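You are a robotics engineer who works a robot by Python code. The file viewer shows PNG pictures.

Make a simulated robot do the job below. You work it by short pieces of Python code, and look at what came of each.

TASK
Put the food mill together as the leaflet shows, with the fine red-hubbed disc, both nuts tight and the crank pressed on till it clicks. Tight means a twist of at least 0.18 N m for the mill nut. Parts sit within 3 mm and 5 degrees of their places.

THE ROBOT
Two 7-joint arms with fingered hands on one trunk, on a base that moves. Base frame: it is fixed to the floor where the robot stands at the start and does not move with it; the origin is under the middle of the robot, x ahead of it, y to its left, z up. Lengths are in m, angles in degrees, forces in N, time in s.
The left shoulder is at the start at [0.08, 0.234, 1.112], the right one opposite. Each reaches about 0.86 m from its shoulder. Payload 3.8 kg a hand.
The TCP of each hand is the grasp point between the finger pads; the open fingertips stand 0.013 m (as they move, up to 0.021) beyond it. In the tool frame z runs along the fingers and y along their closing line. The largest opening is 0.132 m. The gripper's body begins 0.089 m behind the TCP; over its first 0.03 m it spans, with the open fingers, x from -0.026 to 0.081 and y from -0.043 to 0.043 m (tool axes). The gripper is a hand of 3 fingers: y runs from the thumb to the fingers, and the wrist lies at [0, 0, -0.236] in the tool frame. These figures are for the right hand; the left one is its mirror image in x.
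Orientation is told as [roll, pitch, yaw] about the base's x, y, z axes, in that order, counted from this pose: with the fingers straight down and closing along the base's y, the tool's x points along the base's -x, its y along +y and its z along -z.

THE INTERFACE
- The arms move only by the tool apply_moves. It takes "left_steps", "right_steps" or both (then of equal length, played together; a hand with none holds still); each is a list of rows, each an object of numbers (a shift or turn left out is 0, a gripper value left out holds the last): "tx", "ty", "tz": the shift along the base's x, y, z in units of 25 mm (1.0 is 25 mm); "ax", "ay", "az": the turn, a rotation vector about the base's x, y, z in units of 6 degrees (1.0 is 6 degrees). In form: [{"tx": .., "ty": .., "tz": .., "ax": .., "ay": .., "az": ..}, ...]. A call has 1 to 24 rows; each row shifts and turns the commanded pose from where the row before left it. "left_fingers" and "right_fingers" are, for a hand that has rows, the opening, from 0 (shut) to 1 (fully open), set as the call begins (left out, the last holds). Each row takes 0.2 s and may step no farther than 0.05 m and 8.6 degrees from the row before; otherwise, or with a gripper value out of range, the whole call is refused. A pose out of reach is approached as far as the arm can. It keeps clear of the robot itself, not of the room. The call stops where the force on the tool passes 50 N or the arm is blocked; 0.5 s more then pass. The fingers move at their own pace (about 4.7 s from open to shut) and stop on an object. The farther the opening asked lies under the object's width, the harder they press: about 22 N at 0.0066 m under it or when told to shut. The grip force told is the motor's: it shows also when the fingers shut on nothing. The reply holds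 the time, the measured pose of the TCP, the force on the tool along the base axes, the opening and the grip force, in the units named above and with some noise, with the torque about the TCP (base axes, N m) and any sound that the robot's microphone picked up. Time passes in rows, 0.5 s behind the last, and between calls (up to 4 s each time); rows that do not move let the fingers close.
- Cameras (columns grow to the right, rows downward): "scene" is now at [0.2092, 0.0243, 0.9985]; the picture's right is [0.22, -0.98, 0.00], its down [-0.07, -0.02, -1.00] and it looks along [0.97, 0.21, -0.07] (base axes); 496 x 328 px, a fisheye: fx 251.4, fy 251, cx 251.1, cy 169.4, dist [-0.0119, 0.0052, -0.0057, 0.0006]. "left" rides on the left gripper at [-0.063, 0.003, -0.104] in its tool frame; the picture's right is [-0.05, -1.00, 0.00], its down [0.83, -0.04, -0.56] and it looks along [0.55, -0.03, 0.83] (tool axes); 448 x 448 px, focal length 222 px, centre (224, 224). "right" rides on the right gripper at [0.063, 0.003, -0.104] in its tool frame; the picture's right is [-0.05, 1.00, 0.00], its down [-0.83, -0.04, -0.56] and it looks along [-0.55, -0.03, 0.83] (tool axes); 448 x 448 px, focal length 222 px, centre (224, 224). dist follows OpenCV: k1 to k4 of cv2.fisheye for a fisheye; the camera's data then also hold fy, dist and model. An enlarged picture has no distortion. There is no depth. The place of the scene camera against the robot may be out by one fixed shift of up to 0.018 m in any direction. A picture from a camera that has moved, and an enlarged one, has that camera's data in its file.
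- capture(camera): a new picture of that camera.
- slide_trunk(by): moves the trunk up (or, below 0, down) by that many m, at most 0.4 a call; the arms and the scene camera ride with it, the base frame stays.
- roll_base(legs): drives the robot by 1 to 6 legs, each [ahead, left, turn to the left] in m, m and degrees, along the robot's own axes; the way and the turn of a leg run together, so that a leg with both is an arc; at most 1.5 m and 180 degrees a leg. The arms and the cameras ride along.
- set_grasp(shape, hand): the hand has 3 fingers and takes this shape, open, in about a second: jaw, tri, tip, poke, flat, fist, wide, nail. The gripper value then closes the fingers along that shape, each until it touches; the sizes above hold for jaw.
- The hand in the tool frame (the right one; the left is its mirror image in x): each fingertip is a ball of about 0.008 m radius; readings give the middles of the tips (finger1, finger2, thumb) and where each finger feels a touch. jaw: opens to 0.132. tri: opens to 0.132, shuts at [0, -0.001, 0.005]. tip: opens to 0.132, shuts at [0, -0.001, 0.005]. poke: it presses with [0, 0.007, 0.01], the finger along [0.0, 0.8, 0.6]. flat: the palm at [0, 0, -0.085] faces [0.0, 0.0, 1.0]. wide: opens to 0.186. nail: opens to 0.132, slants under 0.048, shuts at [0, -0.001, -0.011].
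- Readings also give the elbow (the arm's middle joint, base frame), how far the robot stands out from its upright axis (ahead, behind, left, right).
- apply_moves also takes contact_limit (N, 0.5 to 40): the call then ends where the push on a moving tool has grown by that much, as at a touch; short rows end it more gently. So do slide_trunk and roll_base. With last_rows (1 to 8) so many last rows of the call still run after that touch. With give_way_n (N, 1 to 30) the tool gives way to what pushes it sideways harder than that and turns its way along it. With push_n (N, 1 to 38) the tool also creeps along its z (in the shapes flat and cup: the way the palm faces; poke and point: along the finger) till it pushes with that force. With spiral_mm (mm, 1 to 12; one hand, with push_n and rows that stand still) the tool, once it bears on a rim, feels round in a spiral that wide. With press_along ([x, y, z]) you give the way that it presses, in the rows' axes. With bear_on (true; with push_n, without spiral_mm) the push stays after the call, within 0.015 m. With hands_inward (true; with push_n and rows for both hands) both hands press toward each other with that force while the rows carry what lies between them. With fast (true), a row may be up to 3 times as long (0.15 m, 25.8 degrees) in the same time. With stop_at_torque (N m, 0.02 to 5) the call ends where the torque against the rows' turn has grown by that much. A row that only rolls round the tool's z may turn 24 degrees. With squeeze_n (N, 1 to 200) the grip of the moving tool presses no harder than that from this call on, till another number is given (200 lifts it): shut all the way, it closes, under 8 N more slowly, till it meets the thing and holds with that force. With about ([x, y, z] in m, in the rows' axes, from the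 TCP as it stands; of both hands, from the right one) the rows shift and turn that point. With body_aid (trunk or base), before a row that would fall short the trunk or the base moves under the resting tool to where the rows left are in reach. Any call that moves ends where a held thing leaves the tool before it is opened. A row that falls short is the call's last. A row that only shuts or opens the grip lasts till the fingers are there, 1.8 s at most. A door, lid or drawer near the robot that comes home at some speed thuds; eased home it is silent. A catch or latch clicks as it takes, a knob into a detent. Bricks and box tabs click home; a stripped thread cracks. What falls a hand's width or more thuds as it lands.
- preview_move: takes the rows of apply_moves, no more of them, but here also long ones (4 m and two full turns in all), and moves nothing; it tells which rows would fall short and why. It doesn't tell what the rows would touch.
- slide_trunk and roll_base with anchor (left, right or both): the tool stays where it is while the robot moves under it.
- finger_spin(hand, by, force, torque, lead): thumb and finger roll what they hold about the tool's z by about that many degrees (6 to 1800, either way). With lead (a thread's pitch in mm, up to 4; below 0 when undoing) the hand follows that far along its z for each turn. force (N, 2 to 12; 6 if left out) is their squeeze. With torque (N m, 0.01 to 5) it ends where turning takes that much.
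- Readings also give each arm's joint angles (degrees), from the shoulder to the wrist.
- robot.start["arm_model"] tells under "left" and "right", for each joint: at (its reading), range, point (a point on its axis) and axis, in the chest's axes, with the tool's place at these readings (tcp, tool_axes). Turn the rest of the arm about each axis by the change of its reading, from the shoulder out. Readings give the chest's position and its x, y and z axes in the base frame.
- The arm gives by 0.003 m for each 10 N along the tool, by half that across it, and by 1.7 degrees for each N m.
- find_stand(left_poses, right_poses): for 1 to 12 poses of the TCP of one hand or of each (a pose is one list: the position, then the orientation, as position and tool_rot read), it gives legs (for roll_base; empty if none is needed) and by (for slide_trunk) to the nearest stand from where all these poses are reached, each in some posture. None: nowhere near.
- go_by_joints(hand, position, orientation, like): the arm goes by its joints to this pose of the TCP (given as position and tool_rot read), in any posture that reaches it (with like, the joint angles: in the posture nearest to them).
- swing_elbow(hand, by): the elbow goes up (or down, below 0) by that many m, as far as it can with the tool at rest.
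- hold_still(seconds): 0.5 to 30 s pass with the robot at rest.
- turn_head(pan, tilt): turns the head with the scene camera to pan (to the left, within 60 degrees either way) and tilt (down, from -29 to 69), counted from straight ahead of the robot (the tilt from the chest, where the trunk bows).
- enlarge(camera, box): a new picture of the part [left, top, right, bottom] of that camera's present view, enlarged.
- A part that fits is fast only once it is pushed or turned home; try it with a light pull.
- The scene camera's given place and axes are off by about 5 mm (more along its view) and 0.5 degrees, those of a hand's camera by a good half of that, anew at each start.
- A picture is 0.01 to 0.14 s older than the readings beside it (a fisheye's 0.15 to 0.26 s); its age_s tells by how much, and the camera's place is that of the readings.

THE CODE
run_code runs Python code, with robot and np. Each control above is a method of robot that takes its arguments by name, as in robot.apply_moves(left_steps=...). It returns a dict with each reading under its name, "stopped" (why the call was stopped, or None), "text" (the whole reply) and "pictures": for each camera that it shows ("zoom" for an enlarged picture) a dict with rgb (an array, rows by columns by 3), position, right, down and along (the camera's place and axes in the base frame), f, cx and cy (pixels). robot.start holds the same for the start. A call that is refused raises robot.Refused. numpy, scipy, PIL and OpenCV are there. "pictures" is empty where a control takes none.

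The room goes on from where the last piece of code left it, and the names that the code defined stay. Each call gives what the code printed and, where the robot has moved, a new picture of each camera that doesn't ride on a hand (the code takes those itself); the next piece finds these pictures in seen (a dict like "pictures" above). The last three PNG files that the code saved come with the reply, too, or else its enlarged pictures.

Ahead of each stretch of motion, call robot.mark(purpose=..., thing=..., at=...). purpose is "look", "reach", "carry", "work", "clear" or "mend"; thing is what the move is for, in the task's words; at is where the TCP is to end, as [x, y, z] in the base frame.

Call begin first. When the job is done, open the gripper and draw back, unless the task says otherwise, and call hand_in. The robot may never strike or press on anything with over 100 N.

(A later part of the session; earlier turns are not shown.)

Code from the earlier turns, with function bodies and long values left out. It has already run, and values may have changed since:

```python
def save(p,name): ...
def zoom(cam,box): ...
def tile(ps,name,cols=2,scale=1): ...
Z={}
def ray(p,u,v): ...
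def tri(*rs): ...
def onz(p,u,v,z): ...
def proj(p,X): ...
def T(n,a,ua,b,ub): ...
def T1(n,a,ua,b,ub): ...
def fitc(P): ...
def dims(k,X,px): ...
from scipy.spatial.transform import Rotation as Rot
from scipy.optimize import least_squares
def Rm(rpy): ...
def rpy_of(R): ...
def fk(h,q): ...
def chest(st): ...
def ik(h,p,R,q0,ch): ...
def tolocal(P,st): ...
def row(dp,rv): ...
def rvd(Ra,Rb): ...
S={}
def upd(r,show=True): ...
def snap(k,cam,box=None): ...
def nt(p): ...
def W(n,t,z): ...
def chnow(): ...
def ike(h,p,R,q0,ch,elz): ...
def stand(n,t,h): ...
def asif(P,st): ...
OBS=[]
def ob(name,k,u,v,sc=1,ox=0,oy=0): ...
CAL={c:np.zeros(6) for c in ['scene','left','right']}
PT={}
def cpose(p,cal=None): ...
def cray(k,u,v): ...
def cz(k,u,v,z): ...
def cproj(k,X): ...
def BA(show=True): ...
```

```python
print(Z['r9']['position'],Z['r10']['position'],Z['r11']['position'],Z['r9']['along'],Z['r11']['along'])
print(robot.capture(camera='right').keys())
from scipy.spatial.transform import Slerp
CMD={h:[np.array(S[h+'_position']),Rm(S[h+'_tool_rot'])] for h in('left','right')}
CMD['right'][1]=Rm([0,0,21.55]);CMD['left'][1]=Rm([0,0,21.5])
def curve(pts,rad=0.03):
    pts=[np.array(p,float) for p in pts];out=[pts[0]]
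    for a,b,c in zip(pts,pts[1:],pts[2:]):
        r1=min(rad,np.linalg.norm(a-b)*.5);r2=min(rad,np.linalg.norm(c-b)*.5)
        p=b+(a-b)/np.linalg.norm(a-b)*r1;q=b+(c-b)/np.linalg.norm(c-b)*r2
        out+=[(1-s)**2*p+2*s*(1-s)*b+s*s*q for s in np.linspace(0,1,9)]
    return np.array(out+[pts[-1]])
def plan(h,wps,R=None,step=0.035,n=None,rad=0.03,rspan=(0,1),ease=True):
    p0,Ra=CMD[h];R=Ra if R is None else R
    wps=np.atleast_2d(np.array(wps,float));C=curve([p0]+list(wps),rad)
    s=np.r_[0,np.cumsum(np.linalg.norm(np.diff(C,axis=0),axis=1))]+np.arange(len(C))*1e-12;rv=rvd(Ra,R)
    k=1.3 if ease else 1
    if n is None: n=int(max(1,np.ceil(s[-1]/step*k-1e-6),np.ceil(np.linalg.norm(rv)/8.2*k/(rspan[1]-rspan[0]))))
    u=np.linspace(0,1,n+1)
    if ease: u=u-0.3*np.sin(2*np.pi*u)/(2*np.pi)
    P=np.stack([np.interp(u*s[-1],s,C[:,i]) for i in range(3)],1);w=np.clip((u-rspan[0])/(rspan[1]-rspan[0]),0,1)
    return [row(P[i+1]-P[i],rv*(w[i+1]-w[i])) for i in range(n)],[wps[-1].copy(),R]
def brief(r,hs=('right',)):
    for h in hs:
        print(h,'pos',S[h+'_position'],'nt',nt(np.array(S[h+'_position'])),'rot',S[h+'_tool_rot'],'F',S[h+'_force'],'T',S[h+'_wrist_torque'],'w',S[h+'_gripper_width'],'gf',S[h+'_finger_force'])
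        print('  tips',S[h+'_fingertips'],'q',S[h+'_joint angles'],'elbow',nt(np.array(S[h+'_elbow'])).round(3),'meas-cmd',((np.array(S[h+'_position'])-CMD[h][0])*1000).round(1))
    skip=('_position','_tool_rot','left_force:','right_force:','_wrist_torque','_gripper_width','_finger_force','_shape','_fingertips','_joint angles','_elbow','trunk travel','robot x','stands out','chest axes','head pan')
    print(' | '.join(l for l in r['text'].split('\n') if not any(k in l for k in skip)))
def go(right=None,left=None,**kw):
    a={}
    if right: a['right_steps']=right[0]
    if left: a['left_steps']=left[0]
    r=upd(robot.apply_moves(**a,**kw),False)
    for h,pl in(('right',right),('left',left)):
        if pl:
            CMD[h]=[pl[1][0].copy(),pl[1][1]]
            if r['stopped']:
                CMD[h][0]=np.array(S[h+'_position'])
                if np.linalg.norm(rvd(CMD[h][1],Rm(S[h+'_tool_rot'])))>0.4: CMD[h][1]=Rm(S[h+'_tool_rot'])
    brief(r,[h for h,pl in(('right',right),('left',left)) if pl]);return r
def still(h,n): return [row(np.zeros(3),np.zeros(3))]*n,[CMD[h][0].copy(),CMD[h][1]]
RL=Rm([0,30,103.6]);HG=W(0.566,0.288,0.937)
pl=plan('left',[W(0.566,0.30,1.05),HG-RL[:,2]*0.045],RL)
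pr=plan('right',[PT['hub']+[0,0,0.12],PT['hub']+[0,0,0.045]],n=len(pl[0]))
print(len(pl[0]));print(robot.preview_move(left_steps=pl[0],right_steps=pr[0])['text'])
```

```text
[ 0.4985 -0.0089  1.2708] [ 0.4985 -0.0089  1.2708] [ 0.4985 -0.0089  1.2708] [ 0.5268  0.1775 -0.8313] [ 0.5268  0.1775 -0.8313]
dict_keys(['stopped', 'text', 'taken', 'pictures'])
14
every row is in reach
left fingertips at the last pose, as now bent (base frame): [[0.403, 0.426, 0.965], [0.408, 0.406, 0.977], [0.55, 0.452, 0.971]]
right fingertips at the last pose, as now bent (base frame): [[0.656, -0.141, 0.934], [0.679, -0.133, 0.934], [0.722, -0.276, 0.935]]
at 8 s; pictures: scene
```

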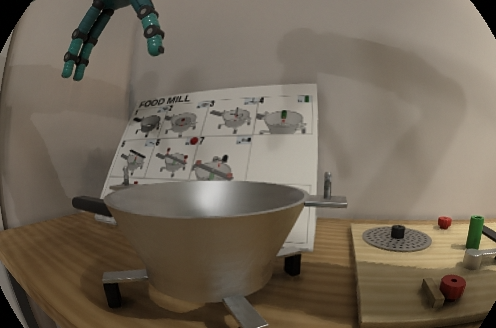

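```python
snap('l12','left',[0,120,220,340]);snap('r12','right',[330,0,448,118]);snap('s18','scene',[0,60,60,260])
tile([Z['l7'],Z['l12'],Z['r5'],Z['r12'],Z['s18']],'a.png',cols=3)
for k,uv in [('r5',(672-448,603-448)),('r5',(705-448,2)),('r5',(658-448,622-448)),('l7',(370,750-448))]: print(k,nt(cz(k,*uv,0)))
for uv in [(230,310),(228,400),(233,280)]: print(nt(cz('l9',uv[0]/1.5,uv[1]/1.5,0)))
for uv in [(70,250),(10,5)]: print(nt(cz('l9',uv[0]/1.5,uv[1]/1.5,0.864)))
```

```text
r5 [0.4357 0.5663 0.    ]
r5 [0.246  0.5661 0.    ]
r5 [0.4609 0.5491 0.    ]
l7 [-0.3797  0.567   0.    ]
[-0.1255  0.5794 -0.    ]
[-0.6573  0.5806  0.    ]
[0.0151 0.57   0.    ]
[0.4545 0.5359 0.864 ]
[0.6543 0.5337 0.864 ]
at 8 s; pictures: a.png
```

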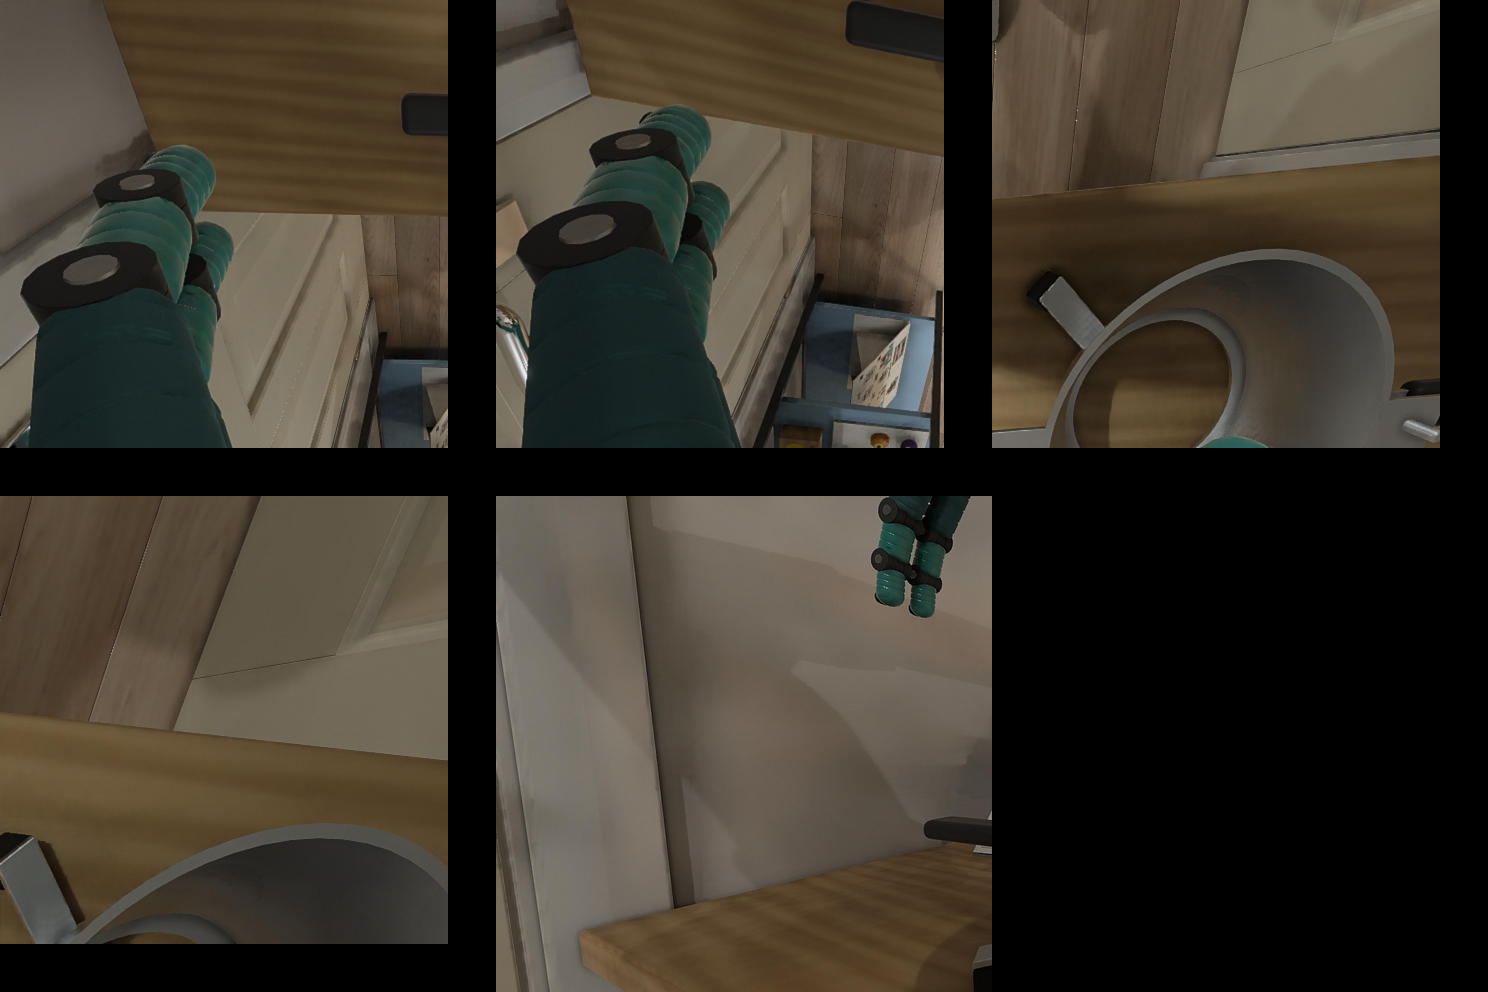

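```python
RL=Rm([0,22,103.6]);HG=W(0.566,0.288,0.937)
Lend=HG-RL[:,2]*0.04
qL=np.array(S['left_joint angles'])
print([nt(ike('left',Lend,RL,qL,chnow(),z)[2]).round(3) for z in (1.05,1.1,1.15,1.2)])
Rmid=Rot.from_rotvec(np.radians(rvd(CMD['left'][1],RL))*0.6).as_matrix()@CMD['left'][1]
pl=plan('left',[W(0.566,0.295,1.04)],Rmid,n=12)
pr=plan('right',[PT['hub']+[0,0,0.13],PT['hub']+[0,0,0.05]],n=12,rad=0.06)
robot.mark(purpose='reach',thing='fine red-hubbed disc',at=[float(x) for x in PT['hub']])
r=go(right=pr,left=pl,right_fingers=0.3,left_fingers=0.6)
tile([snap('r13','right'),snap('l13','left')],'a.png',scale=1.5)
```

```text
[array([0.321, 0.485, 1.05 ]), array([0.301, 0.495, 1.1  ]), array([0.288, 0.494, 1.15 ]), array([0.282, 0.485, 1.2  ])]
right pos [0.6933, -0.2057, 0.9431] nt [ 0.6255 -0.363   0.9431] rot [0.0, 0.0, 21.5] F [0.5, -0.2, 0.6] T [0.01, 0.01, -0.01] w 0.039 gf 0.0
  tips [[0.0115, 0.0279, 0.0044], [-0.0117, 0.0278, 0.0045], [-0.0001, -0.0292, 0.0042]] q [109.0, 104.5, -79.4, 122.2, 105.2, -85.3, -48.0] elbow [ 0.414 -0.573  1.194] meas-cmd [-2.2  0.7 -0.7]
left pos [0.4793, 0.419, 1.0389] nt [0.5644 0.2945 1.0389] rot [-3.8, 13.3, 70.0] F [-0.7, 0.3, 0.4] T [-0.01, -0.02, 0.01] w 0.0784 gf 0.0
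  tips [[-0.0123, 0.047, 0.0045], [0.0116, 0.0474, 0.0045], [-0.0006, -0.048, 0.0035]] q [109.2, 94.0, -63.9, 104.6, -58.2, 98.7, 0.8] elbow [0.325 0.475 1.195] meas-cmd [-1.5 -0.8 -1.1]
t: 10.9 | left joints allow a turn about the tool's z of: [170.0, -170.0] | right joints allow a turn about the tool's z of: [220.0, -120.0] | chest position: [0.22, -0.0088, 1.1022] | stops so far: 1
at 11 s; pictures: scene, a.png
```

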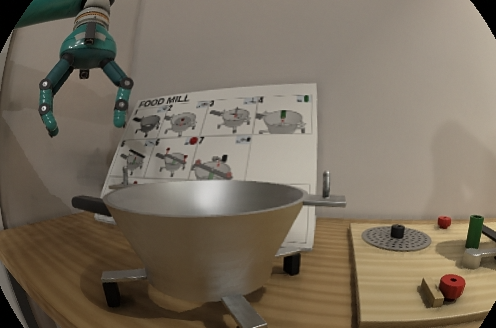

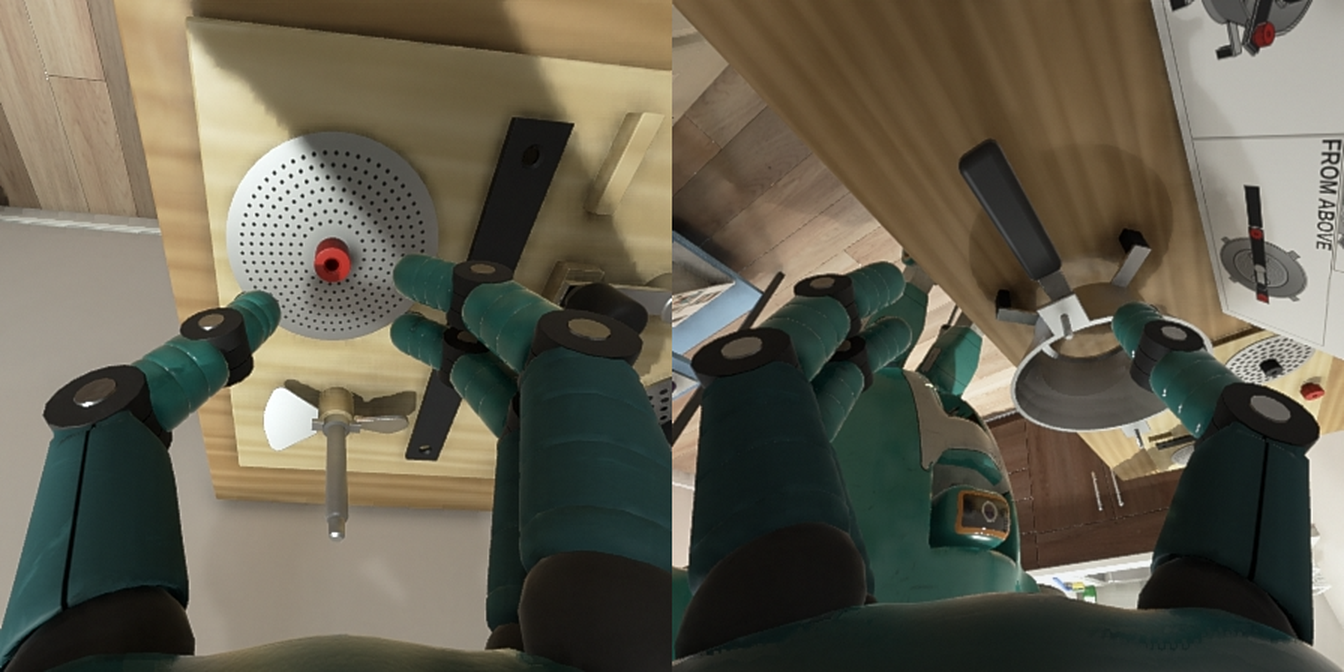

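```python
snap('r14','right',[185,135,260,210]);snap('r15','right',[187,300,262,375]);snap('l14','left',[355,115,448,208]);snap('l15','left',[235,195,345,305]);snap('r16','right',[250,70,400,320]);snap('r17','right',[170,230,290,350])
tile([Z[k] for k in['r14','r15','l14','l15','r16','r17']],'a.png',cols=3,scale=1.25)
```

```text
at 11 s; pictures: a.png
```

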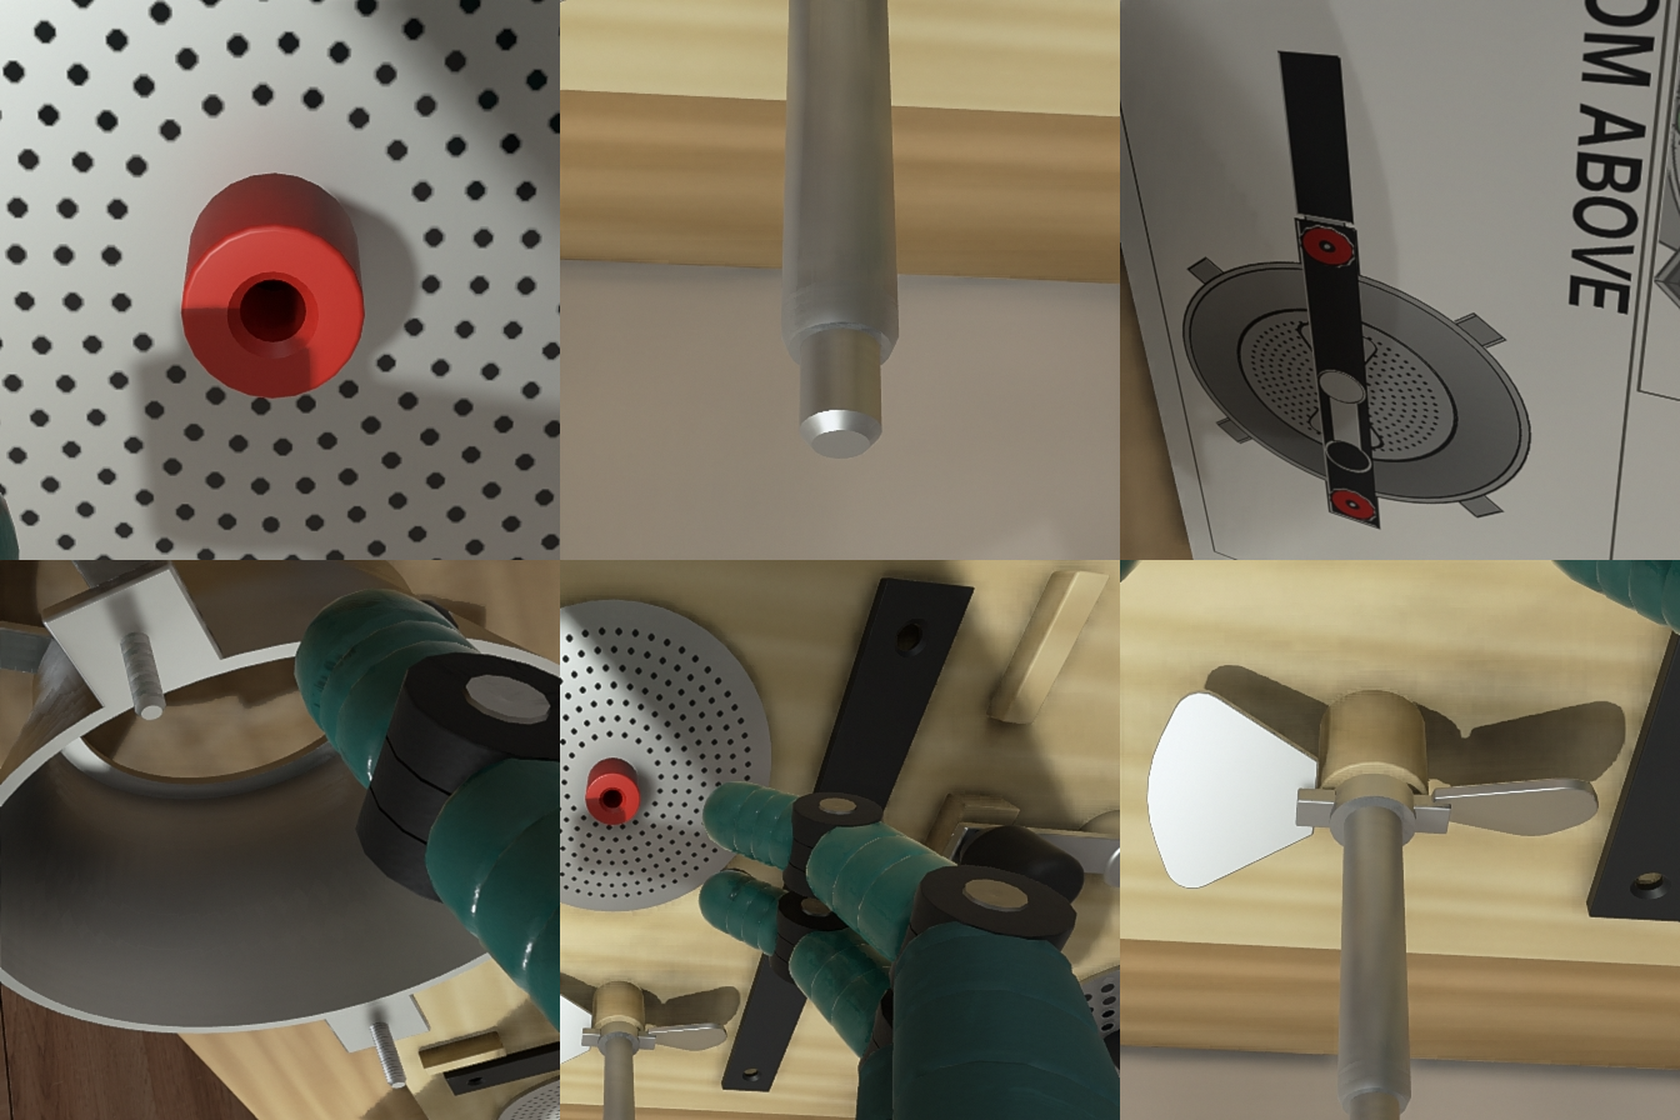

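```python
ob('hub','r14',273,315,1.25);ob('rotor','r15',840,444,1.25,560);ob('sL','l15',151,712,1.25,0,560);ob('sR','l15',398,1085,1.25,0,560);ob('barN','r16',908,639,1.25,560,560);ob('barF','r17',1649,886,1.25,1120,560)
BA()
zt=PT['hub'][2]
print('hub dia',np.linalg.norm(cz('r14',182/1.25,312/1.25,zt)-cz('r14',364/1.25,312/1.25,zt)),'hole',np.linalg.norm(cz('r14',240/1.25,312/1.25,zt)-cz('r14',306/1.25,312/1.25,zt)),'chamfer',np.linalg.norm(cz('r14',228/1.25,312/1.25,zt)-cz('r14',318/1.25,312/1.25,zt)))
for z in [0.876,0.878,0.88]: print(z,fitc([cz('r14',u/1.25,v/1.25,z) for u,v in [(262,94),(433,237),(261,405),(113,255),(170,130),(397,150),(386,363),(143,342)]]))
a=cz('r17',(1297-1120)/1.25,(826-560)/1.25,0.901);b=cz('r17',(1448-1120)/1.25,(832-560)/1.25,0.901);print('rotor arm',nt(a),nt(b),np.degrees(np.arctan2(*(b-a)[[1,0]])))
```

```text
scene [-11.3   5.4   0.3] [ 0.33  0.88 -0.37] sd [1.3 2.1 1. ] [0.14 0.13 0.16]
left [ 0.2 -1.5 -2.6] [ 0.08 -0.02 -0.25] sd [1.1 1.6 1.7] [0.15 0.18 0.18]
right [1.3 1.9 4.9] [-0.22 -0.01 -0.11] sd [1.5 1.4 2. ] [0.1  0.1  0.11]
bL [0.5007 0.3365 0.9585] nt [0.5658 0.2094 0.9585] [1.5 1.7 2.1]
bR [0.5495 0.1398 0.9599] nt [0.567  0.0066 0.9599] [1.6 1.2 2. ]
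barF [ 0.8229 -0.0883  0.8787] nt [ 0.7791 -0.2794  0.8787] [1.4 1.5 2.2]
barM [ 0.7245 -0.1125  0.8783] nt [ 0.6777 -0.2797  0.8783] [1.4 1.5 2.2]
barN [ 0.6261 -0.1365  0.8775] nt [ 0.5764 -0.2799  0.8775] [1.2 1.4 2.2]
crank [ 0.6595 -0.0212  0.8897] nt [ 0.636  -0.1757  0.8897] [1.3 1.3 2.1]
hub [ 0.6965 -0.206   0.8929] nt [ 0.6286 -0.364   0.8929] [1.3 1.5 2.3]
nutA [0.5834 0.0206 0.8897] nt [ 0.5719 -0.1172  0.8897] [1.1 1.3 2.1]
nutB [ 0.8194 -0.0103  0.8913] nt [ 0.794  -0.2027  0.8913] [1.5 1.4 2.2]
rotor [ 0.7975 -0.1697  0.9672] nt [ 0.7352 -0.3524  0.9672] [1.6 1.5 2.2]
sL [0.5006 0.3371 0.9783] nt [0.5659 0.21   0.9783] [0.8 0.7 2.1]
sR [0.5493 0.1399 0.9797] nt [0.5668 0.0068 0.9797] [1.  1.1 2. ]
sleeve [ 0.7237 -0.0409  0.9167] nt [ 0.6938 -0.2099  0.9167] [1.3 1.4 2.1]
rms 0.14 0.23 [(('sL', 's3'), np.float64(0.6)), (('barN', 's1'), np.float64(0.6)), (('sR', 'r11'), np.float64(0.5)), (('barF', 'r7'), np.float64(0.5))] grp 1.2803782573309892
hub dia 0.017598298193789524 hole 0.0063818004285695045 chamfer 0.008702455132588457
0.876 (array([ 0.6972, -0.206 ]), np.float64(0.017), np.float64(0.06))
0.878 (array([ 0.6965, -0.2062]), np.float64(0.0168), np.float64(0.06))
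0.88 (array([ 0.6958, -0.2064]), np.float64(0.0166), np.float64(0.06))
rotor arm [ 0.7379 -0.3682  0.901 ] [ 0.737  -0.3369  0.901 ] 105.30384458578789
at 11 s; pictures: none, as the robot has not moved
```

```python
import inspect
CONS=[('sL','sR',[2]),('bL','bR',[2]),('barN','barM',[2]),('barF','barM',[2]),('nutA','nutB',[2]),('sL','bL',[0,1]),('sR','bR',[0,1])]
def BA(show=True):
    names=sorted({o[0] for o in OBS});cams=list(CAL)
    gk=lambda o:(Z[o[1]]['cam'],tuple(Z[o[1]]['position']))
    grp=sorted({gk(o) for o in OBS})
    for n in names:
        if n not in PT: PT[n]=tri(*[cray(*o[1:]) for o in OBS if o[0]==n])[0]
    x0=np.r_[np.concatenate([CAL[c] for c in cams]),np.concatenate([PT[n] for n in names]),np.zeros(6*len(grp))]
    ci=np.array([cams.index(Z[o[1]]['cam']) for o in OBS]);ni=np.array([names.index(o[0]) for o in OBS]);gi=np.array([grp.index(gk(o)) for o in OBS])
    O=np.array([Z[o[1]]['position'] for o in OBS]);RC=np.array([np.stack([Z[o[1]][a] for a in('right','down','along')],1) for o in OBS])
    D=np.array([[(o[2]-Z[o[1]]['cx'])/Z[o[1]]['f'],(o[3]-Z[o[1]]['cy'])/Z[o[1]]['f'],1] for o in OBS]);D/=np.linalg.norm(D,axis=1)[:,None]
    sg=np.array([[.01]*3+[.009]*3,[.003]*3+[.005]*3,[.003]*3+[.005]*3])
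    def res(x):
        C=x[:18].reshape(3,6);P=x[18:18+3*len(names)].reshape(-1,3);G=x[18+3*len(names):].reshape(-1,6)
        E=C[ci]+G[gi];o=O+np.einsum('nij,nj->ni',RC,E[:,:3]);d=np.einsum('nij,nj->ni',RC,Rot.from_rotvec(E[:,3:]).apply(D))
        v=P[ni]-o;L=np.linalg.norm(v,axis=1);e=np.cross(v,d)
        return e,L,C,P,G
    def f(x):
        e,L,C,P,G=res(x);return np.r_[(e/(0.0001+0.0008*L)[:,None]).ravel(),(C/sg).ravel(),(G/([.0005]*3+[.0008]*3)).ravel(),np.concatenate([(P[names.index(a)]-P[names.index(b)])[ix]/0.00015 for a,b,ix in CONS])]
    s=least_squares(f,x0,x_scale=0.001);e,L,C,P,G=res(s.x)
    sd=np.sqrt(np.diag(np.linalg.inv(s.jac.T@s.jac)))
    for i,c in enumerate(cams): CAL[c]=C[i].copy()
    for i,n in enumerate(names): PT[n]=P[i].copy()
    if show:
        for i,c in enumerate(cams): print(c,(C[i,:3]*1000).round(1),np.degrees(C[i,3:]).round(2),'sd',(sd[6*i:6*i+3]*1000).round(1),np.degrees(sd[6*i+3:6*i+6]).round(2))
        for i,n in enumerate(names):
            if show is True or n in show: print(n,P[i],'nt',nt(P[i]),(sd[18+3*i:21+3*i]*1000).round(1))
        en=np.linalg.norm(e,axis=1)*1000;print('mean',en.mean().round(2),[(OBS[i][:2],float(round(en[i],1))) for i in np.argsort(-en)[:4]],'grp',np.abs(G[:,:3]).max()*1000)
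BA()
MNT={}
for h,ks in [('right',['r0','r4','r9','r13']),('left',['l1','l4','l9','l13'])]:
    ts=[];Rs=[]
    for k in ks:
        p=Z[k];Rt=Rm(p['S'][h+'_tool_rot']);ts.append(Rt.T@(p['position']-p['S'][h+'_position']));Rs.append(Rt.T@np.stack([p['right'],p['down'],p['along']],1));print(k,ts[-1])
    MNT[h]=(np.mean(ts,0),Rot.from_matrix(Rs).mean().as_matrix())
def tcp_of(k):
    p=Z[k];t,Rr=MNT[p['cam']];Rt=np.stack([p['right'],p['down'],p['along']],1)@Rr.T;return p['position']-Rt@t,Rt
for k in ['r9','r10','r12','r13','r14','l13','l14']: print(k,tcp_of(k)[0],rpy_of(tcp_of(k)[1]))
```

```text
scene [-11.5   3.9  -0.1] [0.18 0.74 0.03] sd [1.4 2.1 1. ] [0.1  0.13 0.07]
left [ 0.1  0.2 -2.7] [ 0.21 -0.1  -0.32] sd [1.1 1.5 1.8] [0.15 0.18 0.18]
right [2.2 1.7 6.1] [-0.1   0.05 -0.08] sd [1.6 1.5 1.9] [0.1  0.11 0.12]
bL [0.5    0.3376 0.9604] nt [0.5654 0.2106 0.9604] [0.9 0.8 2. ]
bR [0.5485 0.1404 0.9604] nt [0.5662 0.0075 0.9604] [1.1 1.2 2. ]
barF [ 0.8229 -0.0869  0.8763] nt [ 0.7794 -0.278   0.8763] [1.5 1.5 2.1]
barM [ 0.7243 -0.1112  0.8763] nt [ 0.6778 -0.2784  0.8763] [1.4 1.5 2.1]
barN [ 0.6256 -0.1352  0.8763] nt [ 0.5762 -0.2785  0.8763] [1.3 1.4 2.1]
crank [ 0.6588 -0.0199  0.8888] nt [ 0.6357 -0.1743  0.8888] [1.3 1.3 2.1]
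hub [ 0.6963 -0.2048  0.8908] nt [ 0.6287 -0.3628  0.8908] [1.4 1.5 2.2]
nutA [0.5826 0.0218 0.8894] nt [ 0.5714 -0.1158  0.8894] [1.2 1.3 2.1]
nutB [ 0.8191 -0.0088  0.8894] nt [ 0.794  -0.2012  0.8894] [1.5 1.4 2.1]
rotor [ 0.7977 -0.1684  0.9651] nt [ 0.7357 -0.3513  0.9651] [1.7 1.6 2.1]
sL [0.4999 0.3377 0.9802] nt [0.5653 0.2107 0.9802] [0.9 0.8 2. ]
sR [0.5485 0.1404 0.9802] nt [0.5662 0.0075 0.9802] [1.1 1.2 2. ]
sleeve [ 0.7231 -0.0396  0.9153] nt [ 0.6935 -0.2085  0.9153] [1.4 1.4 2.1]
mean 0.22 [(('rotor', 's1'), 0.6), (('barF', 'r7'), 0.6), (('barN', 'r10'), 0.5), (('barN', 's1'), 0.5)] grp 1.577451045046703
r0 [ 0.0628  0.003  -0.1047]
r4 [ 0.0624  0.0035 -0.104 ]
r9 [ 0.0644  0.0038 -0.1037]
r13 [ 0.0624  0.0023 -0.105 ]
l1 [-0.0625  0.0021 -0.1039]
l4 [-0.0604  0.004  -0.1048]
l9 [-0.0629  0.0044 -0.1026]
l13 [-0.0655  0.0043 -0.1059]
r9 [0.5583 0.0115 1.1665] [ 0.0797 -0.084  21.5717]
r10 [0.5583 0.0115 1.1665] [ 0.0797 -0.084  21.5717]
r12 [0.5583 0.0115 1.1665] [ 0.0797 -0.084  21.5717]
r13 [ 0.6939 -0.2062  0.9436] [ 0.0362  0.0971 21.6072]
r14 [ 0.6939 -0.2062  0.9436] [ 0.0362  0.0971 21.6072]
l13 [0.4796 0.4221 1.0397] [-3.731  13.2372 70.0106]
l14 [0.4796 0.4221 1.0397] [-3.731  13.2372 70.0106]
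at 11 s; pictures: none, as the robot has not moved
```

```python
CMD['right'][0]+=np.array([-0.0018,0.0005,-0.0004]);CMD['left'][0]+=np.array([-0.0012,0,-0.0007])
Rr=CMD['right'][1];g=np.array([0.6963,-0.2054,0.8915])-Rr[:,1]*0.0018
pl=plan('left',[Lend],RL,n=7);pr=plan('right',[g+[0,0,0.025],g+[0,0,0.002]],n=7)
r=go(right=pr,left=pl,right_fingers=0.24,left_fingers=0.45)
snap('r18','right',[150,185,300,335]);snap('l16','left');snap('s19','scene',[470,200,496,260])
print(tcp_of('r18')[0]-CMD['right'][0],tcp_of('l16')[0]-CMD['left'][0])
tile([Z['r18'],Z['l16'],Z['s19']],'a.png',cols=3,scale=1.25)
```

```text
right pos [0.6979, -0.208, 0.894] nt [ 0.6294 -0.3663  0.894 ] rot [0.0, -0.1, 21.5] F [-0.2, 0.1, 0.3] T [-0.02, 0.01, 0.01] w 0.0323 gf 0.1
  tips [[0.012, 0.0238, 0.0048], [-0.0123, 0.0244, 0.0052], [0.0006, -0.025, 0.0037]] q [110.3, 103.2, -89.9, 122.7, 100.2, -77.2, -47.9] elbow [ 0.423 -0.571  1.19 ] meas-cmd [ 0.9 -0.9  0.5]
left pos [0.4803, 0.4283, 0.9733] nt [0.5675 0.3034 0.9733] rot [0.0, 22.0, 103.9] F [-0.6, 0.2, 0.1] T [0.01, -0.01, -0.04] w 0.0593 gf 0.0
  tips [[-0.0121, 0.0377, 0.0048], [0.0122, 0.0376, 0.0047], [0.0001, -0.0392, 0.0038]] q [99.0, 100.9, -68.0, 108.2, -55.1, 80.9, 22.8] elbow [0.282 0.488 1.186] meas-cmd [ 1.4  0.7 -0.8]
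t: 12.7 | left joints allow a turn about the tool's z of: [190.0, -150.0] | right joints allow a turn about the tool's z of: [220.0, -120.0] | chest position: [0.2203, -0.0088, 1.1002] | stops so far: 1
[ 0.0005 -0.0008  0.0016] [ 0.0017  0.0007 -0.0006]
at 13 s; pictures: scene, a.png
```

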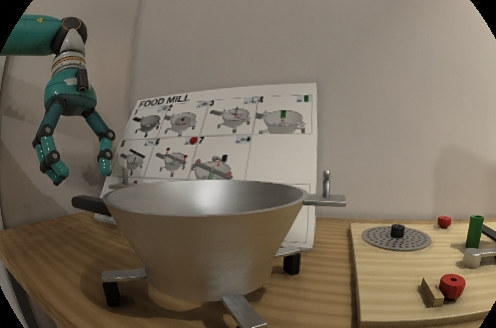

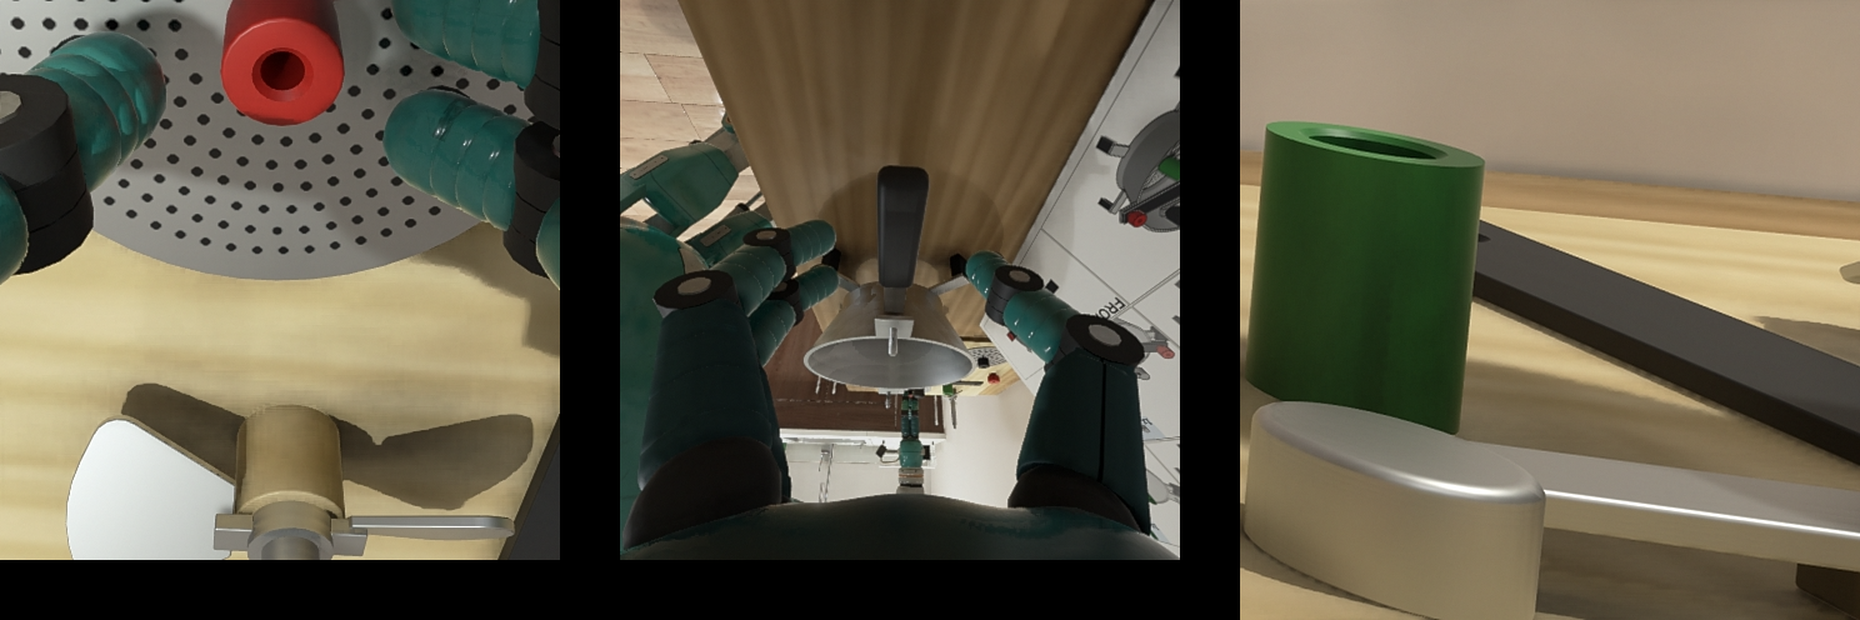

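```python
import cv2
def tcam(h,cal=None):
    t,Rr=MNT[h];t=np.array([0.063 if h=='right' else -0.063,0.003,-0.1042]);c=CAL[h] if cal is None else cal
    return t+Rr@c[:3],Rr@Rot.from_rotvec(c[3:]).as_matrix()
def tproj(k,X,cal=None):
    p=Z[k];o,Rc=tcam(p['cam'],cal);Y=(np.asarray(X)-o)@Rc;return np.stack([p['cx']+p['f']*Y[...,0]/Y[...,2],p['cy']+p['f']*Y[...,1]/Y[...,2]],-1)
def tray(k,u,v):
    p=Z[k];o,Rc=tcam(p['cam']);d=Rc@[(u-p['cx'])/p['f'],(v-p['cy'])/p['f'],1];return o,d/np.linalg.norm(d)
def tz(k,u,v,z): o,d=tray(k,u,v);return o+d*(z-o[2])/d[2]
def big(k,sc=2): return cv2.resize(np.asarray(Z[k]['rgb']).astype(np.uint8),None,fx=sc,fy=sc,interpolation=cv2.INTER_CUBIC)
def draw(im,uv,sc=2,col=(255,255,0),closed=True): cv2.polylines(im,[np.round((np.asarray(uv)*sc-.5)*16).astype(np.int32)],closed,col,1,cv2.LINE_AA,4)
def ball(c,r,o):
    d=np.array(c)-o;d/=np.linalg.norm(d);a=np.cross(d,[0,1,0.1]);a/=np.linalg.norm(a);b=np.cross(d,a);t=np.linspace(0,2*np.pi,48)[:,None];return c+r*(np.cos(t)*a+np.sin(t)*b)
snap('r19','right',[150,140,300,290]);snap('l17','left',[182,255,257,330])
im=big('r19')
for c in S['right_fingertips']:
    draw(im,tproj('r19',ball(c,0.008,tcam('right')[0])));draw(im,tproj('r19',ball(c,0.008,tcam('right')[0]),np.zeros(6)),col=(255,0,255))
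tile([im,big('l17')],'a.png')
```

```text
at 13 s; pictures: a.png
```

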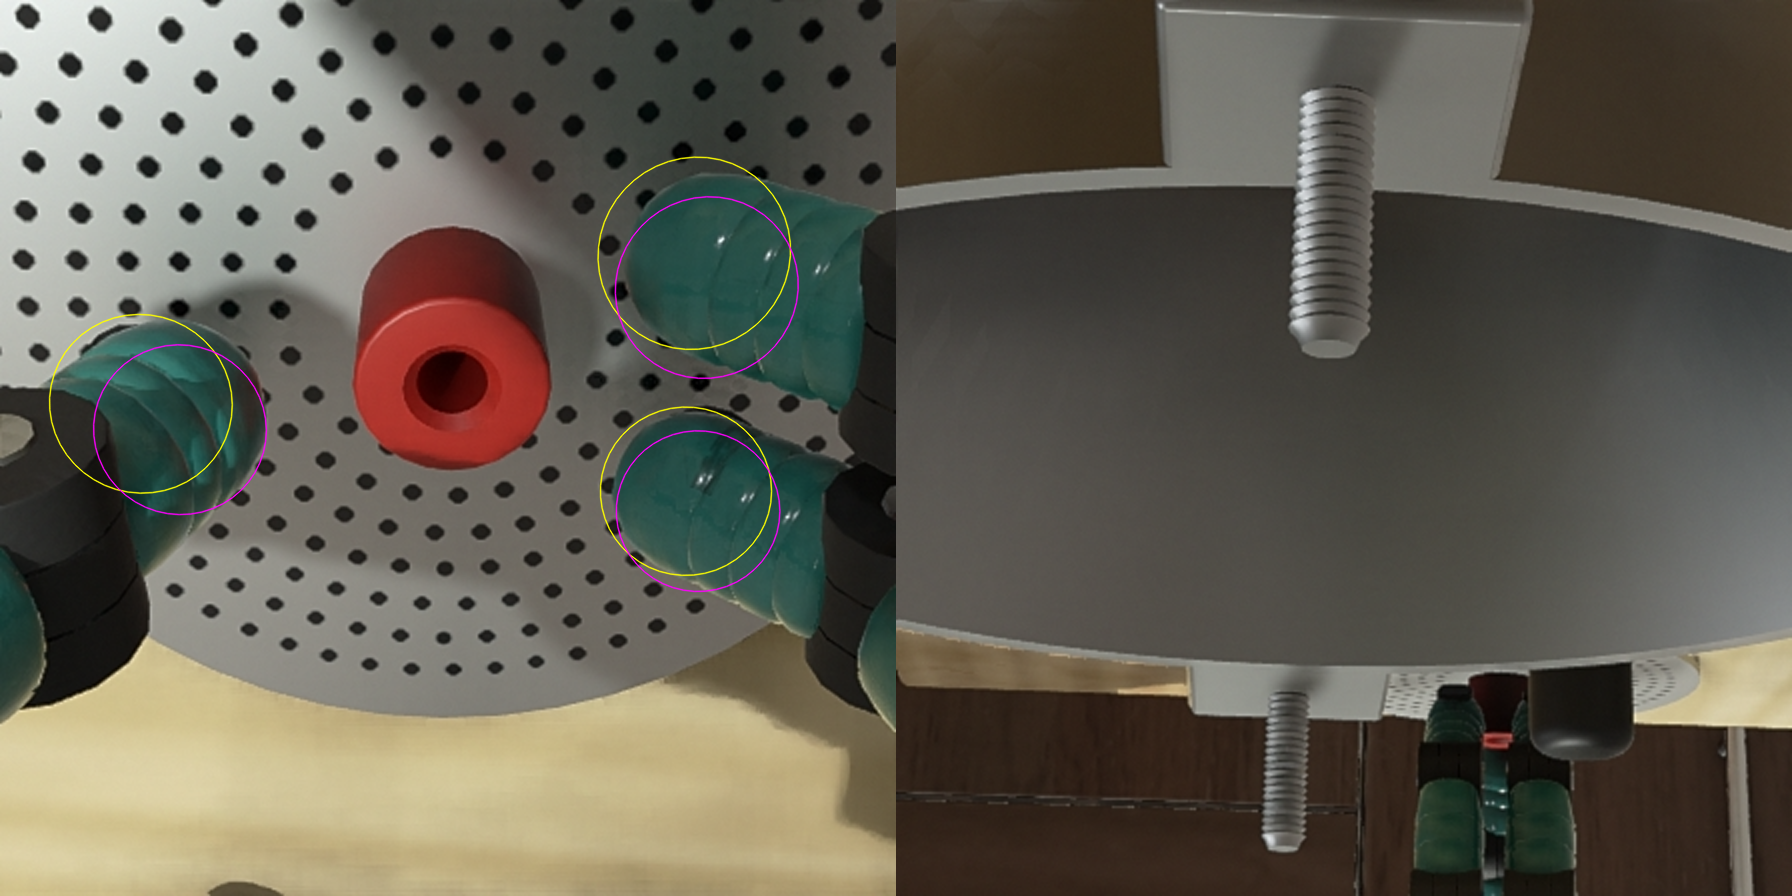

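```python
ob('hub','r19',452,388,2);ob('sL','l17',1328,348,2,896);ob('sR','l17',1283,850,2,896)
TIP=[]
def tipob(k,i,pts,sc=1,ox=0):
    for u,v in pts: TIP.append((k,np.array(Z[k]['S'][Z[k]['cam']+'_fingertips'][i]),(u-ox)/sc,v/sc))
tipob('r19',2,[(265,410),(180,320),(243,347),(238,482)],2);tipob('r19',0,[(626,265),(720,174),(652,198),(655,335)],2);tipob('r19',1,[(612,492),(695,410),(636,432),(638,560)],2)
tipob('r9',2,[(828,318),(803,296)],1.5,672);tipob('r9',0,[(1200,270),(1225,245)],1.5,672);tipob('r9',1,[(1184,328),(1205,307)],1.5,672)
def tipres(C):
    out=[]
    for k,c,u,v in TIP:
        p=Z[k];o,Rc=tcam(p['cam'],C[list(CAL).index(p['cam'])]);d=Rc@[(u-p['cx'])/p['f'],(v-p['cy'])/p['f'],1];d/=np.linalg.norm(d);out.append(np.linalg.norm(np.cross(c-o,d)))
    out=np.array(out);return out-out.mean(),out.mean()
def BA(show=True):
    names=sorted({o[0] for o in OBS});cams=list(CAL)
    gk=lambda o:(Z[o[1]]['cam'],tuple(Z[o[1]]['position']))
    grp=sorted({gk(o) for o in OBS})
    for n in names:
        if n not in PT: PT[n]=tri(*[cray(*o[1:]) for o in OBS if o[0]==n])[0]
    x0=np.r_[np.concatenate([CAL[c] for c in cams]),np.concatenate([PT[n] for n in names]),np.zeros(6*len(grp))]
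    ci=np.array([cams.index(Z[o[1]]['cam']) for o in OBS]);ni=np.array([names.index(o[0]) for o in OBS]);gi=np.array([grp.index(gk(o)) for o in OBS])
    O=np.array([Z[o[1]]['position'] for o in OBS]);RC=np.array([np.stack([Z[o[1]][a] for a in('right','down','along')],1) for o in OBS])
    D=np.array([[(o[2]-Z[o[1]]['cx'])/Z[o[1]]['f'],(o[3]-Z[o[1]]['cy'])/Z[o[1]]['f'],1] for o in OBS]);D/=np.linalg.norm(D,axis=1)[:,None]
    sg=np.array([[.01]*3+[.009]*3,[.003]*3+[.005]*3,[.003]*3+[.005]*3])
    def res(x):
        C=x[:18].reshape(3,6);P=x[18:18+3*len(names)].reshape(-1,3);G=x[18+3*len(names):].reshape(-1,6)
        E=C[ci]+G[gi];o=O+np.einsum('nij,nj->ni',RC,E[:,:3]);d=np.einsum('nij,nj->ni',RC,Rot.from_rotvec(E[:,3:]).apply(D))
        v=P[ni]-o;L=np.linalg.norm(v,axis=1);e=np.cross(v,d)
        return e,L,C,P,G
    def f(x):
        e,L,C,P,G=res(x);return np.r_[(e/(0.0001+0.0008*L)[:,None]).ravel(),(C/sg).ravel(),(G/([.0008]*3+[.0012]*3)).ravel(),tipres(C)[0]/0.0008,np.concatenate([(P[names.index(a)]-P[names.index(b)])[ix]/0.00015 for a,b,ix in CONS])]
    s=least_squares(f,x0,x_scale=0.001);e,L,C,P,G=res(s.x)
    sd=np.sqrt(np.diag(np.linalg.inv(s.jac.T@s.jac)))
    for i,c in enumerate(cams): CAL[c]=C[i].copy()
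    for i,n in enumerate(names): PT[n]=P[i].copy()
    for i,g_ in enumerate(grp): GRP[g_]=G[i].copy()
    if show:
        for i,c in enumerate(cams): print(c,(C[i,:3]*1000).round(1),np.degrees(C[i,3:]).round(2),'sd',(sd[6*i:6*i+3]*1000).round(1),np.degrees(sd[6*i+3:6*i+6]).round(2))
        for i,n in enumerate(names):
            if show is True or n in show: print(n,P[i],'nt',nt(P[i]),(sd[18+3*i:21+3*i]*1000).round(1))
        en=np.linalg.norm(e,axis=1)*1000;print('mean',en.mean().round(2),[(OBS[i][:2],float(round(en[i],1))) for i in np.argsort(-en)[:4]],'grp',(np.abs(G[:,:3]).max()*1000).round(1),'tips',(tipres(C)[0].std()*1000).round(2),round(tipres(C)[1],4))
GRP={}
def cpose(p,cal=None):
    c=CAL[p['cam']]+GRP.get((p['cam'],tuple(p['position'])),0);Rc=np.stack([p['right'],p['down'],p['along']],1)
    return np.array(p['position'])+Rc@c[:3],Rc@Rot.from_rotvec(c[3:]).as_matrix()
BA()
print(tz('r19',226,194,CMD['right'][0][2]-PT['hub'][2]))
```

```text
scene [-9.9  5.5 -0.7] [0.17 0.72 0.06] sd [1.  1.3 0.9] [0.11 0.12 0.07]
left [ 0.2 -1.3 -2.3] [ 0.22 -0.11 -0.07] sd [1.  1.1 1.3] [0.11 0.17 0.16]
right [-0.1  0.9  6.8] [-0.09  0.09 -0.03] sd [0.4 0.4 1. ] [0.11 0.11 0.11]
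bL [0.501  0.3373 0.9587] nt [0.5662 0.2101 0.9587] [0.7 0.6 1.2]
bR [0.549  0.1389 0.9587] nt [0.5663 0.0059 0.9587] [0.7 0.7 1.2]
barF [ 0.8238 -0.0889  0.8744] nt [ 0.7798 -0.2801  0.8744] [1.  0.8 1.2]
barM [ 0.725  -0.1133  0.8744] nt [ 0.678  -0.2806  0.8744] [0.9 0.7 1.2]
barN [ 0.626  -0.1372  0.8744] nt [ 0.5762 -0.2806  0.8744] [0.7 0.6 1.2]
crank [ 0.6595 -0.0218  0.8869] nt [ 0.6359 -0.1762  0.8869] [0.8 0.6 1.2]
hub [ 0.6969 -0.2071  0.8889] nt [ 0.6287 -0.3651  0.8889] [0.8 0.6 1.3]
nutA [0.5832 0.0201 0.8875] nt [ 0.5716 -0.1176  0.8875] [0.7 0.6 1.2]
nutB [ 0.8201 -0.0107  0.8875] nt [ 0.7946 -0.2032  0.8875] [1.2 0.8 1.2]
rotor [ 0.7986 -0.1707  0.9634] nt [ 0.7361 -0.3537  0.9634] [1.3 0.7 1.2]
sL [0.5009 0.3374 0.9786] nt [0.5662 0.2101 0.9786] [0.6 0.6 1.2]
sR [0.549  0.1389 0.9786] nt [0.5663 0.0059 0.9786] [0.7 0.7 1.1]
sleeve [ 0.724  -0.0415  0.9134] nt [ 0.6939 -0.2105  0.9134] [0.9 0.7 1.2]
mean 0.2 [(('rotor', 's1'), 0.6), (('barF', 'r7'), 0.5), (('rotor', 'r1'), 0.5), (('sR', 'r8'), 0.4)] grp 1.8 tips 0.58 0.0085
[0.0013 0.0006 0.0046]
at 13 s; pictures: none, as the robot has not moved
```

```python
Rr=CMD['right'][1];g=CMD['right'][0]+Rr@[0.001,-0.0008,0.005]
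rows,end=plan('right',[g],n=1)
r=go(right=(rows+still('right',6)[0],end),right_fingers=0.0,squeeze_n=12)
snap('r20','right',[150,140,300,290]);snap('l18','left',[215,290,260,335])
tile([Z['r20'],Z['l18']],'a.png',scale=1.5)
```

```text
right pos [0.6972, -0.2089, 0.8887] nt [ 0.6285 -0.367   0.8887] rot [0.0, -0.1, 21.5] F [-0.4, 0.0, 1.4] T [-0.01, 0.0, 0.03] w 0.0102 gf 12.0
  tips [[0.0118, 0.0106, 0.0058], [-0.0118, 0.0105, 0.0039], [-0.0006, -0.0141, 0.0021]] q [109.6, 103.2, -90.2, 122.8, 99.6, -76.4, -48.0] elbow [ 0.419 -0.575  1.194] meas-cmd [ 0.9 -0.7  0.2]
t: 14.4 | left_mean force: [0.0, -0.2, -0.04] | right_mean force: [0.27, 0.03, 0.15] | right_touch: [[0.0068, 0.007, 0.0059], [-0.0059, 0.007, 0.0052], [0.0009, -0.0075, 0.0032]] | right joints allow a turn about the tool's z of: [220.0, -120.0] | chest position: [0.2204, -0.0088, 1.1002] | stops so far: 1
at 14 s; pictures: scene, a.png
```

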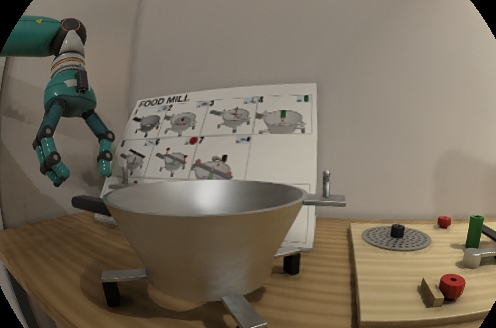

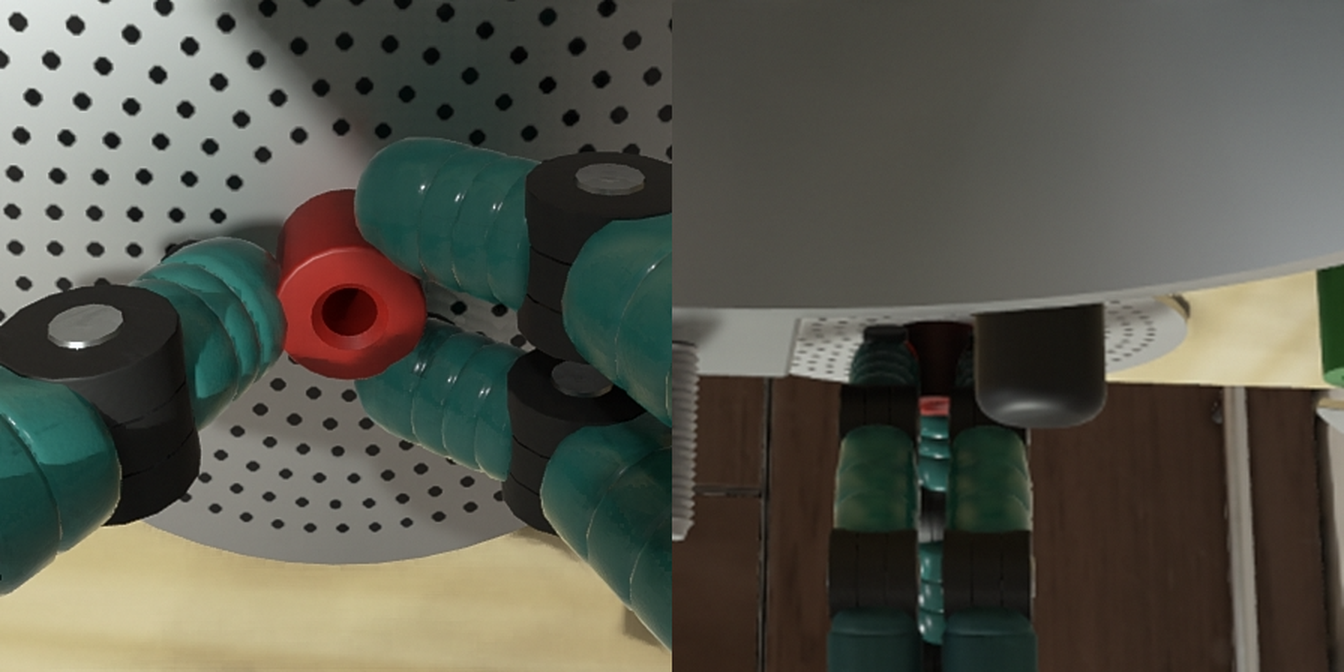

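```python
CMD['right'][0]+=np.array([0.0006,-0.0006,0.0003])
BC=(PT['sL']+PT['sR'])/2
def at(p,z): return np.array([p[0],p[1],z])
def mark(pu,thing,p): robot.mark(purpose=pu,thing=thing,at=[round(float(x),4) for x in p])
Rb=Rm([0,0,60]);tgt=BC-Rb[:,1]*0.0016
mark('carry','fine red-hubbed disc',at(tgt,0.915))
p0=CMD['right'][0]
r=go(right=plan('right',[at(p0,1.0),at(tgt,1.04),at(tgt,0.99)],Rb,rad=0.05,step=0.04))
snap('r21','right');snap('r22','right',[150,140,300,290]);snap('l19','left',[140,230,300,390]);snap('s20','scene',[100,90,320,310])
tile([Z['r21'],Z['r22'],Z['l19'],Z['s20']],'a.png',scale=1.25)
```

```text
right pos [0.6876, -0.1839, 0.9967] nt [ 0.6251 -0.3404  0.9967] rot [0.0, 0.1, 29.0] F [0.3, 0.1, 0.0] T [-0.03, 0.01, -0.02] w 0.0001 gf 5.0
  tips [[0.0123, 0.0056, 0.0049], [-0.0121, 0.0047, 0.0051], [-0.0004, -0.0068, 0.0037]] q [118.7, 101.7, -79.0, 120.3, 110.5, -93.0, -52.0] elbow [ 0.426 -0.563  1.205] meas-cmd [0. 0. 0.]
t: 15.8 | right joints allow a turn about the tool's z of: [220.0, -120.0] | chest position: [0.2205, -0.0085, 1.1002] | stops so far: 1 | stopped in row 5 (right hand): the held thing left the tool; the commanded pose is now the measured one
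at 16 s; pictures: scene, a.png
```

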